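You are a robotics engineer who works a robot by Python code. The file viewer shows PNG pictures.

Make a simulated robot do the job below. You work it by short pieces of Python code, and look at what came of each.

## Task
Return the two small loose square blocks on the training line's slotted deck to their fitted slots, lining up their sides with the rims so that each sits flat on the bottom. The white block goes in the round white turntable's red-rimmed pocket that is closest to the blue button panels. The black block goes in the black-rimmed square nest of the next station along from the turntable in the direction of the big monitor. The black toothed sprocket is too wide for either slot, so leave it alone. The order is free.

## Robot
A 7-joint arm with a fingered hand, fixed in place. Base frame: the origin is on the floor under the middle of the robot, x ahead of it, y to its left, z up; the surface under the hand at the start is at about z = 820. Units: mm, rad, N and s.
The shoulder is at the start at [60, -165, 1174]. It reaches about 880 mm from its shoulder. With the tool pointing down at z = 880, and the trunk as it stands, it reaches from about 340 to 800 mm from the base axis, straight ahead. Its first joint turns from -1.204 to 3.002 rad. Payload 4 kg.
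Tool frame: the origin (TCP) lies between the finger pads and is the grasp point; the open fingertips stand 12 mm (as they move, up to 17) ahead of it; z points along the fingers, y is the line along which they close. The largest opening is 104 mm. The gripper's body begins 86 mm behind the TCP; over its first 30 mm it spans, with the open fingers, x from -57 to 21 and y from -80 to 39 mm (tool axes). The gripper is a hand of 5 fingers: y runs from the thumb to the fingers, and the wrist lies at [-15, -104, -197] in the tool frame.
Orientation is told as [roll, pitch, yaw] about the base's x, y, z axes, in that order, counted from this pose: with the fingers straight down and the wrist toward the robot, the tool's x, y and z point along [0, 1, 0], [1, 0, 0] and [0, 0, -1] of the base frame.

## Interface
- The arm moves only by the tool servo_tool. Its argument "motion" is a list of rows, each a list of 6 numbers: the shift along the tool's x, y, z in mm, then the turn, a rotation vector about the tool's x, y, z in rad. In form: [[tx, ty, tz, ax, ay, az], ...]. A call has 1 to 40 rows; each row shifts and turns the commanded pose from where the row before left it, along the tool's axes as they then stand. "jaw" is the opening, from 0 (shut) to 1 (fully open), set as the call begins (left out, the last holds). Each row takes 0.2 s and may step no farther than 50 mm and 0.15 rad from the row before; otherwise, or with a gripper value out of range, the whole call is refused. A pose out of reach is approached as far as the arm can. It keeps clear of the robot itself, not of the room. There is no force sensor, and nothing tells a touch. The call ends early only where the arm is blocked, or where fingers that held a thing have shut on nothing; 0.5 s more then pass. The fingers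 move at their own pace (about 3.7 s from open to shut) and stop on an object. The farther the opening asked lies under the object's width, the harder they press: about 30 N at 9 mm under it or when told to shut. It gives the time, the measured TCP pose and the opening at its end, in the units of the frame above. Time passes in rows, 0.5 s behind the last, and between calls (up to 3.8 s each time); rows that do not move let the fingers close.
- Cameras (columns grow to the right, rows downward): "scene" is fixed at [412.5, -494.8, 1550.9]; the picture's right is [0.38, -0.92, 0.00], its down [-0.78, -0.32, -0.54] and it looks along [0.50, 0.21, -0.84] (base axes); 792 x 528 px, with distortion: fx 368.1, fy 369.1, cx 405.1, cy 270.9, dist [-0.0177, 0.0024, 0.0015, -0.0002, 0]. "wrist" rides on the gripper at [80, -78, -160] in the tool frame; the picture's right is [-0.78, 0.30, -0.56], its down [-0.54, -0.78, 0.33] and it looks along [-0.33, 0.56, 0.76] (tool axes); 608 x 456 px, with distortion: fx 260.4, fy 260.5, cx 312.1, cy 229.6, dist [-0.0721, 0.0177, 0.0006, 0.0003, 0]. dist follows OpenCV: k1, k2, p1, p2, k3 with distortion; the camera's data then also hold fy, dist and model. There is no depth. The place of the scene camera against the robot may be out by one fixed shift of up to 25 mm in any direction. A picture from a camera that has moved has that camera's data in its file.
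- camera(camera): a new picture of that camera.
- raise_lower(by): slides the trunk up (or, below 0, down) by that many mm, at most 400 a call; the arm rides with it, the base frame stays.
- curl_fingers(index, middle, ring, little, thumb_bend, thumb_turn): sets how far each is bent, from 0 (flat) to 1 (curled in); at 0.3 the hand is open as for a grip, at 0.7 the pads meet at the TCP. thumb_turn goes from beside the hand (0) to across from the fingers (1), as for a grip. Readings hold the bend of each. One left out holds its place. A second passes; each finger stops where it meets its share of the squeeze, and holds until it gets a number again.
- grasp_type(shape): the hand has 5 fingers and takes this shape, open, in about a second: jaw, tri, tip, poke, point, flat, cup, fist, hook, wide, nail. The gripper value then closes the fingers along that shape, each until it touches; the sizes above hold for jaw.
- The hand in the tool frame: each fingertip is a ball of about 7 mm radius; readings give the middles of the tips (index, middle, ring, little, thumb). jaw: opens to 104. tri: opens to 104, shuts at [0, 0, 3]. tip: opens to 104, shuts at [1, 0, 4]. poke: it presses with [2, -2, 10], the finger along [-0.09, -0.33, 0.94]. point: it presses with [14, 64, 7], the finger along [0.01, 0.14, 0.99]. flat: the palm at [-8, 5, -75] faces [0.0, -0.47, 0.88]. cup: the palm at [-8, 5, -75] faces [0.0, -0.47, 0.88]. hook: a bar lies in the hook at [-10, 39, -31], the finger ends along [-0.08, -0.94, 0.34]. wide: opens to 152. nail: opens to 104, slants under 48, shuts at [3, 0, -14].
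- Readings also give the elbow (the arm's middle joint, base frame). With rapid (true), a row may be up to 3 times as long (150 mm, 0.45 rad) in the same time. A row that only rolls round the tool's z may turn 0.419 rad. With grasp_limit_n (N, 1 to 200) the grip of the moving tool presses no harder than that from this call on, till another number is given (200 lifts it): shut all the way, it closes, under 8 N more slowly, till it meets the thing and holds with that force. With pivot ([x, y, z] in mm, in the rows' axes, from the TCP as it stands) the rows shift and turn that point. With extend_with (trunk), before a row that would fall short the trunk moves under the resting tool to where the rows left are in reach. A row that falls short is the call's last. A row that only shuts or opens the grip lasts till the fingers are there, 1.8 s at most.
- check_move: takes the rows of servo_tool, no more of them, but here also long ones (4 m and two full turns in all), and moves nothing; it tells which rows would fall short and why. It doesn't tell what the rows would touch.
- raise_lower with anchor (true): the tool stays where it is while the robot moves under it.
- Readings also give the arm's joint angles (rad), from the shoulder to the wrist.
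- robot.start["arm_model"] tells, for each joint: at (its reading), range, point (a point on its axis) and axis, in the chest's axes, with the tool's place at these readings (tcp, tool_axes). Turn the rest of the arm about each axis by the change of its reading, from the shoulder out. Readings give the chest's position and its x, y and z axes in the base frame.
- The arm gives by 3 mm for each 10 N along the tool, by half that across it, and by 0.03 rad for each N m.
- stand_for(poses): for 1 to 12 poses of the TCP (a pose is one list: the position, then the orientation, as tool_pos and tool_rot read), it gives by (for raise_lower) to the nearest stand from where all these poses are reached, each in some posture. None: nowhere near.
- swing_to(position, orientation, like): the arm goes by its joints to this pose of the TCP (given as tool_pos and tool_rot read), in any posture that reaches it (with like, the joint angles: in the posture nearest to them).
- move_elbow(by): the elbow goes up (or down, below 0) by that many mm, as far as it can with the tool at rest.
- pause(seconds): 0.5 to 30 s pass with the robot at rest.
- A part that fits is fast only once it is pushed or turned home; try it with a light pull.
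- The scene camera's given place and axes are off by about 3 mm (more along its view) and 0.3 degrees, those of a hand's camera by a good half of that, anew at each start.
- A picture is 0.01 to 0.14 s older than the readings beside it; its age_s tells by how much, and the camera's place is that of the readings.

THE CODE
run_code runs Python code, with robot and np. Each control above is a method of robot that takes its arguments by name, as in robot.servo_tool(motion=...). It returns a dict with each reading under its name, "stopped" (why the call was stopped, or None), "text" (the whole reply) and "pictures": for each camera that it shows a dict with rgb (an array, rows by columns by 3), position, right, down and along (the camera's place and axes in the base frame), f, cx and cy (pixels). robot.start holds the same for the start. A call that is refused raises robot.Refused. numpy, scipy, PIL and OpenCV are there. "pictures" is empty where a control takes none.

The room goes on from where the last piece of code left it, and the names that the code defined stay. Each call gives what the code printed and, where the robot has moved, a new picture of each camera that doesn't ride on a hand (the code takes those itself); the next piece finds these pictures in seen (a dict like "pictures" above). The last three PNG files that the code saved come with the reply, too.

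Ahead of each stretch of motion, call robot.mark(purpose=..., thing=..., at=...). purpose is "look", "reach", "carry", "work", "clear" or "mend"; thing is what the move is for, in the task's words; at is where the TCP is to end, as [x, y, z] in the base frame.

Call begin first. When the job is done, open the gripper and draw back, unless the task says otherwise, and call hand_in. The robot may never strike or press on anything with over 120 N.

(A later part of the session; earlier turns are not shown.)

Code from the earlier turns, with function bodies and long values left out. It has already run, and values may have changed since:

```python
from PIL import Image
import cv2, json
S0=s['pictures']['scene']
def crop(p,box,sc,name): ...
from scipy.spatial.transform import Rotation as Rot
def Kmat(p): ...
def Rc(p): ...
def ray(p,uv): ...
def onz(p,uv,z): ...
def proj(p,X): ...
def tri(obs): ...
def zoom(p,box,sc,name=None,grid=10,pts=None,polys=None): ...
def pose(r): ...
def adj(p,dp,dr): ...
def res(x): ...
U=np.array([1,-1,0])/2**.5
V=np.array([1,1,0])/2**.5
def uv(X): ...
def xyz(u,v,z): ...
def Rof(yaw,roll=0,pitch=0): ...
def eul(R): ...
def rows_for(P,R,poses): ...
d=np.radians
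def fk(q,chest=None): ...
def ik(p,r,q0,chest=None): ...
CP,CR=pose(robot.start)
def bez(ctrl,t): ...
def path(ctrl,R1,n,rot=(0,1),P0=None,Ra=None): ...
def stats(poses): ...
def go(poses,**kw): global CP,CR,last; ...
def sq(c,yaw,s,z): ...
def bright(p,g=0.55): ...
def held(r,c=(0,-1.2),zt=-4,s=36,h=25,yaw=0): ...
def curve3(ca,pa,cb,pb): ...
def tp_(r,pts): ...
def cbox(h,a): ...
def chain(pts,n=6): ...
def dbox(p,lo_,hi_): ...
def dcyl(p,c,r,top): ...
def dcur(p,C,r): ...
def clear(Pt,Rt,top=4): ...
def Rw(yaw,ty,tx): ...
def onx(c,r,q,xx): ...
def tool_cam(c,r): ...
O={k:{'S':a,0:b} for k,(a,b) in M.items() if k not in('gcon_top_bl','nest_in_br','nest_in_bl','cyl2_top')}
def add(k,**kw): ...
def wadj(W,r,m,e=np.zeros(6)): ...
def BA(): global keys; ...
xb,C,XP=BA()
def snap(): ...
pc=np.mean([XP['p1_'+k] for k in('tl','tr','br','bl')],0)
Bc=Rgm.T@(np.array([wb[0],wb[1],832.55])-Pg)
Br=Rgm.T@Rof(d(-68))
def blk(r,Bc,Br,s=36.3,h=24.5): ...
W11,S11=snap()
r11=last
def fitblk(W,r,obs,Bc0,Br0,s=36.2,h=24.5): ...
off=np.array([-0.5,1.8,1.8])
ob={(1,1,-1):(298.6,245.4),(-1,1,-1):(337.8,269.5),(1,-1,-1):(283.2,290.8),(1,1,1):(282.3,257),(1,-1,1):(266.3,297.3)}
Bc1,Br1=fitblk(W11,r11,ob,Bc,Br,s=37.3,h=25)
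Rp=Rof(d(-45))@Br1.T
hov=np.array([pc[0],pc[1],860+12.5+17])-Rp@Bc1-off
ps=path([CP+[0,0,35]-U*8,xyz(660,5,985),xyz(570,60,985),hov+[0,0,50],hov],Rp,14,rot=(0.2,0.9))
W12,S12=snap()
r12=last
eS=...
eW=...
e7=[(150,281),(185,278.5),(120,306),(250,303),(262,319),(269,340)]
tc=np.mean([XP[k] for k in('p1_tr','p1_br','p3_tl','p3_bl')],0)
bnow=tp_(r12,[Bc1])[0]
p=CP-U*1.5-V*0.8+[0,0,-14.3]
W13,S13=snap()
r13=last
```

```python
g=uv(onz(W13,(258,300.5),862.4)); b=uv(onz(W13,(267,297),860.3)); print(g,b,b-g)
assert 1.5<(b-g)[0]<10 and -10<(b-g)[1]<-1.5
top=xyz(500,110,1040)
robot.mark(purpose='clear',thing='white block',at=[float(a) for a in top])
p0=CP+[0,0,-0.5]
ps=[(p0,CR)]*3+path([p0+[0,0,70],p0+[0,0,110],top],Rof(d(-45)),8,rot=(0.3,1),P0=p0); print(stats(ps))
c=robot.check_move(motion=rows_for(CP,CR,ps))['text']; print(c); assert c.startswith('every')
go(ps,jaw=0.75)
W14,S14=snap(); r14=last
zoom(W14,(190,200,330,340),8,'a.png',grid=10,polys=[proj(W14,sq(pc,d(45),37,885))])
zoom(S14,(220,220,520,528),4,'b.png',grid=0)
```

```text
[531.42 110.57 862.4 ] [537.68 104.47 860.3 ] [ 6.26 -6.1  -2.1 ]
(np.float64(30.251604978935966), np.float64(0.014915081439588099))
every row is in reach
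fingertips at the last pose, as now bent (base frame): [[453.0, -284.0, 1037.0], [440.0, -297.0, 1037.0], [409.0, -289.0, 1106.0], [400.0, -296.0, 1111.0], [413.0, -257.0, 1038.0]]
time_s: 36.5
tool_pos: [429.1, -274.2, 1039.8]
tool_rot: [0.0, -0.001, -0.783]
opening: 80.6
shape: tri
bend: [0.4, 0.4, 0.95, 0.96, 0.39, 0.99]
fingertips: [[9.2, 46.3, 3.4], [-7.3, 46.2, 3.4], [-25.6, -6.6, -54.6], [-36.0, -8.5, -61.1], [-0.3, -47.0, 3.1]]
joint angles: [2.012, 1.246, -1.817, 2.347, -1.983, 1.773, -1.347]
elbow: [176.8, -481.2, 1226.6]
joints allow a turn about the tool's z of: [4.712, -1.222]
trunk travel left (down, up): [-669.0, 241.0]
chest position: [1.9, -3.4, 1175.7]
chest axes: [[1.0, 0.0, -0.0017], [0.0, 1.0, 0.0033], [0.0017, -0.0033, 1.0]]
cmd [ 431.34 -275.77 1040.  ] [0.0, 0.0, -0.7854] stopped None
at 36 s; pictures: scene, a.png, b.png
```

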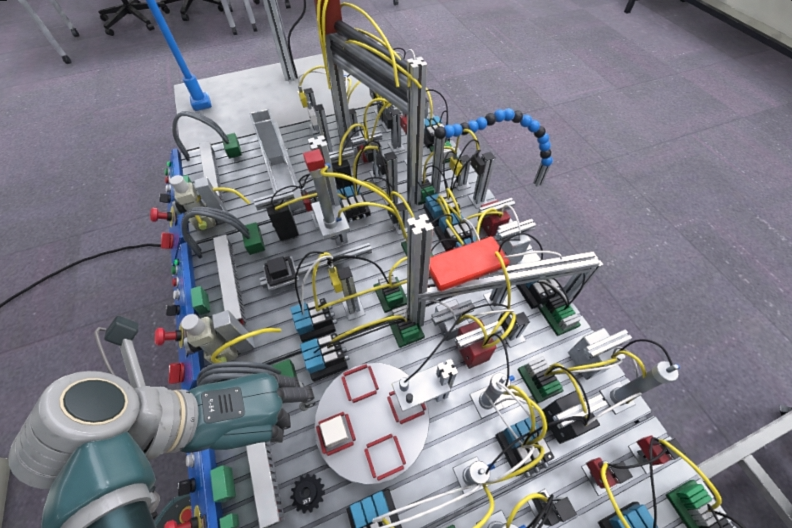

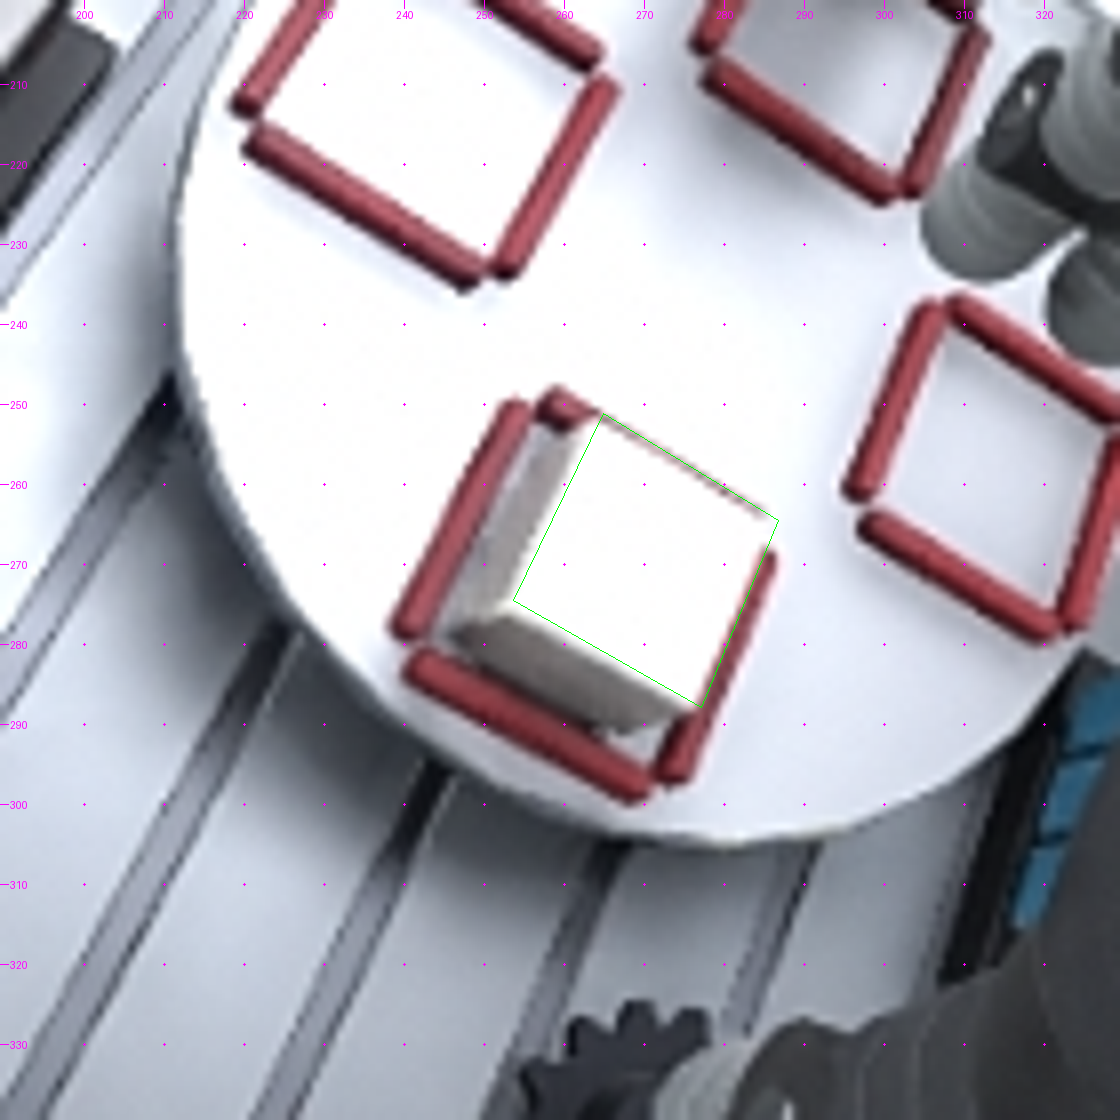

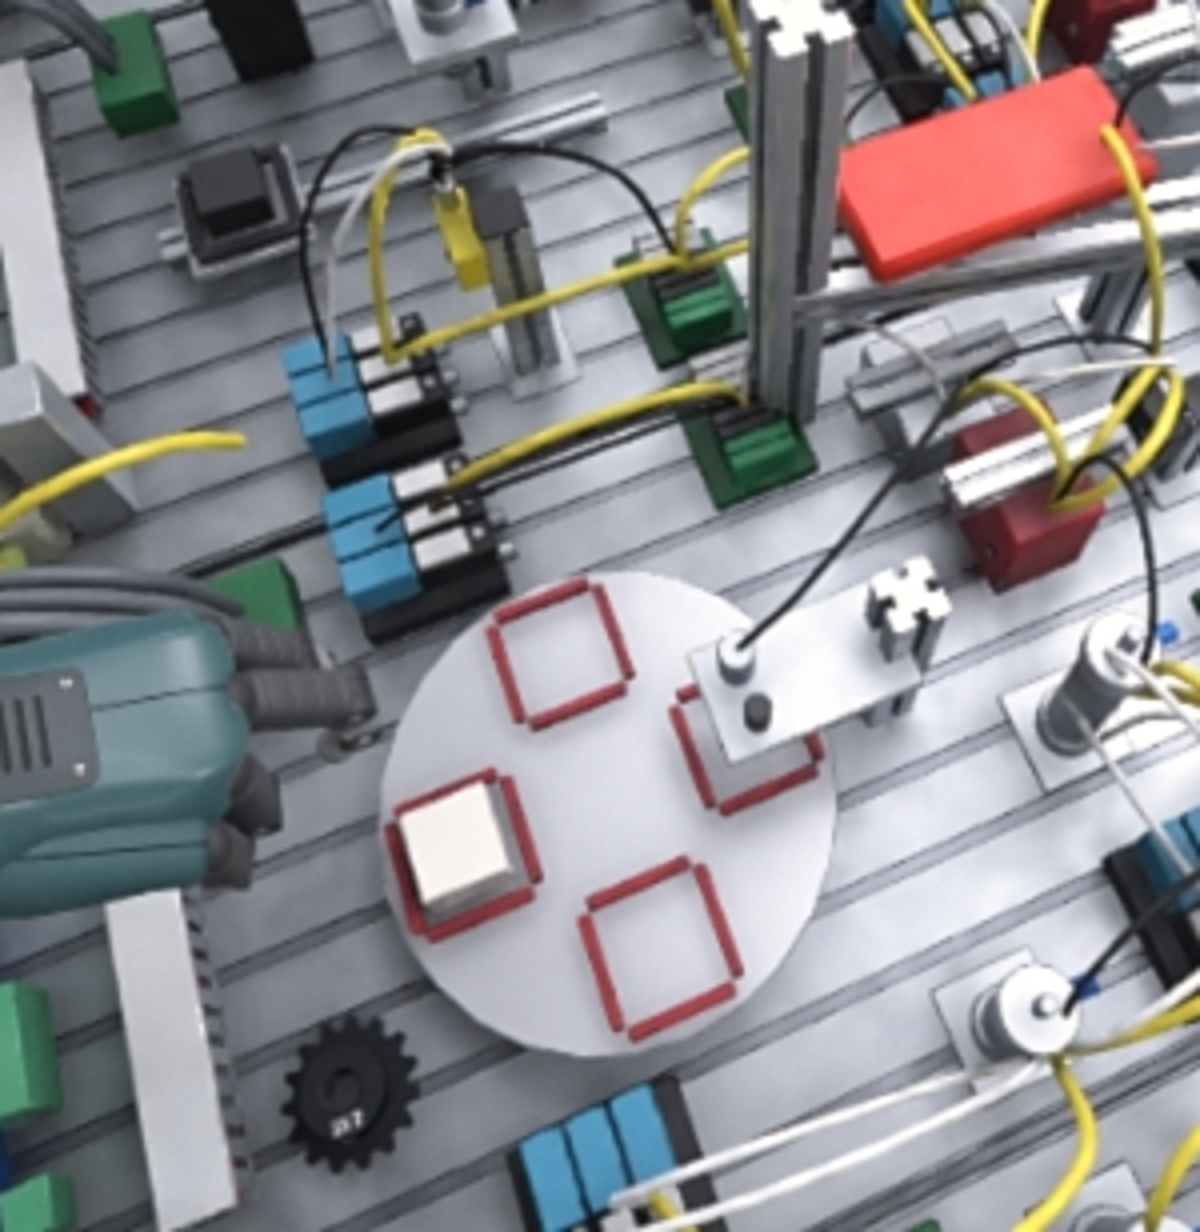

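```python
a=cv2.GaussianBlur(S0['rgb'].astype(float),(3,3),0); b=cv2.GaussianBlur(S14['rgb'].astype(float),(3,3),0)
b*=np.median(a/(b+1e-3))
Image.fromarray(np.clip(np.abs(a-b).max(2)*3,0,255).astype(np.uint8)).resize((1188,792)).save('a.png')
zoom(W14,(0,0,608,456),2,'b.png',grid=0)
zoom(S14,(305,400,365,462),14,'c.png',grid=0,polys=[proj(S14,sq(pc,d(45),37,885))])
```

```text
at 36 s; pictures: a.png, b.png, c.png
```

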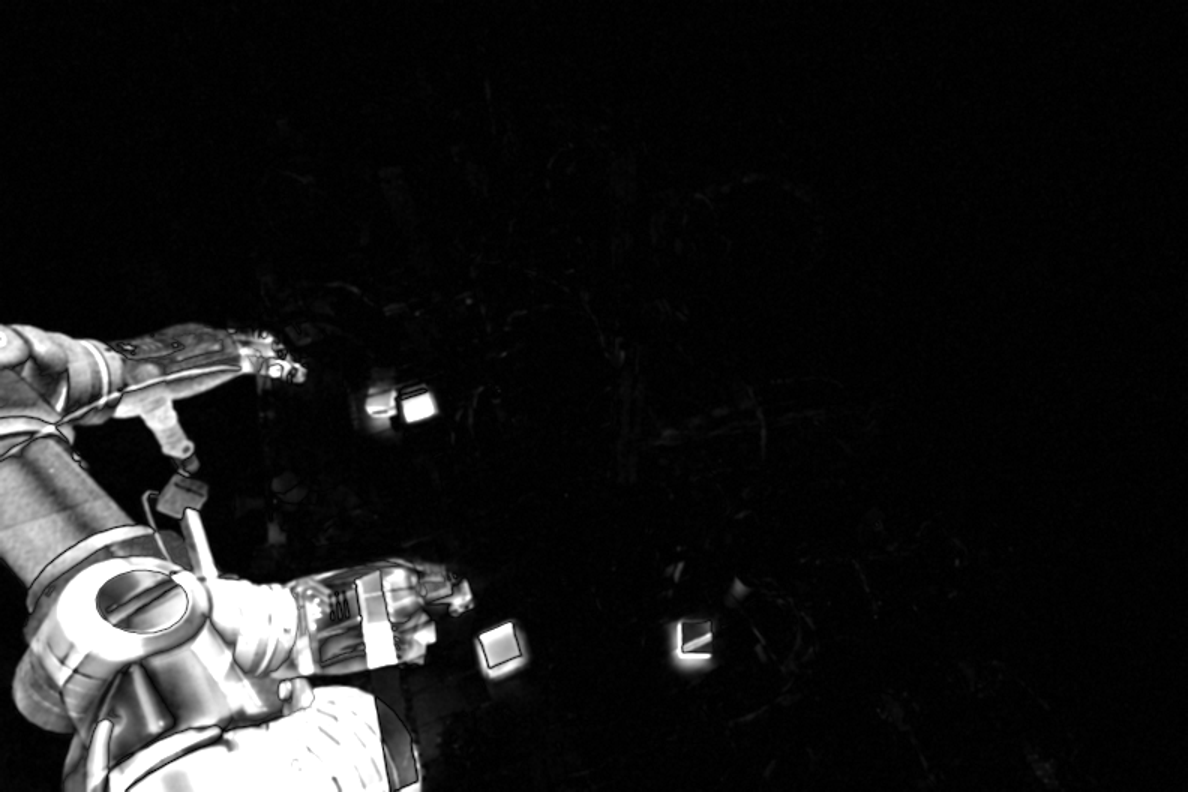

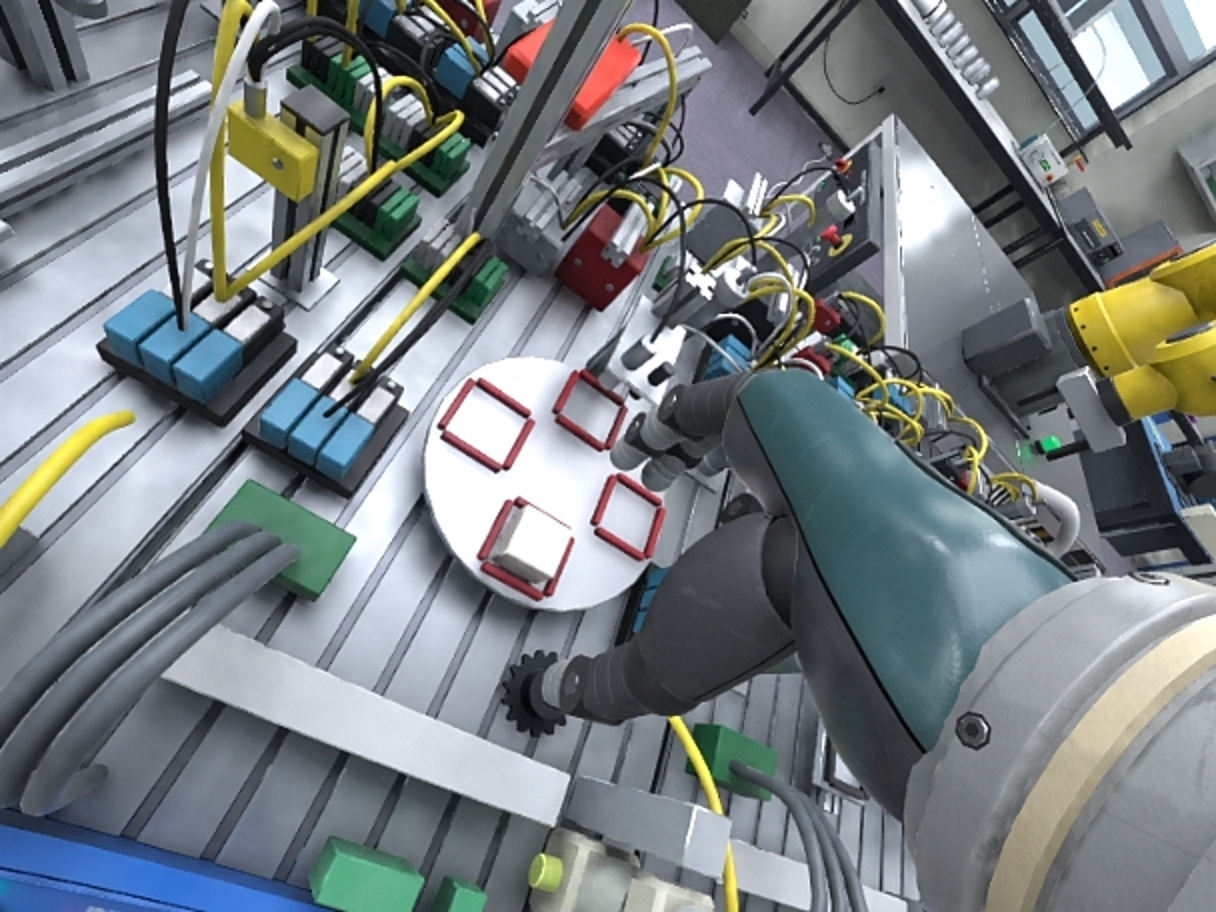

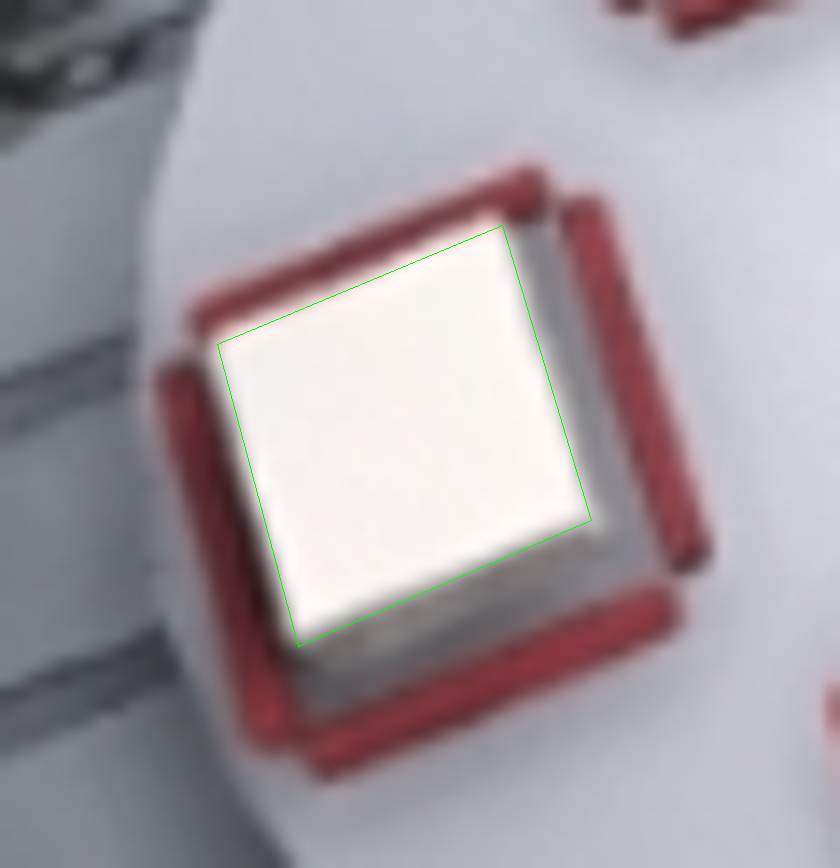

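Request:
hand_in()

```text
Handed in.
```

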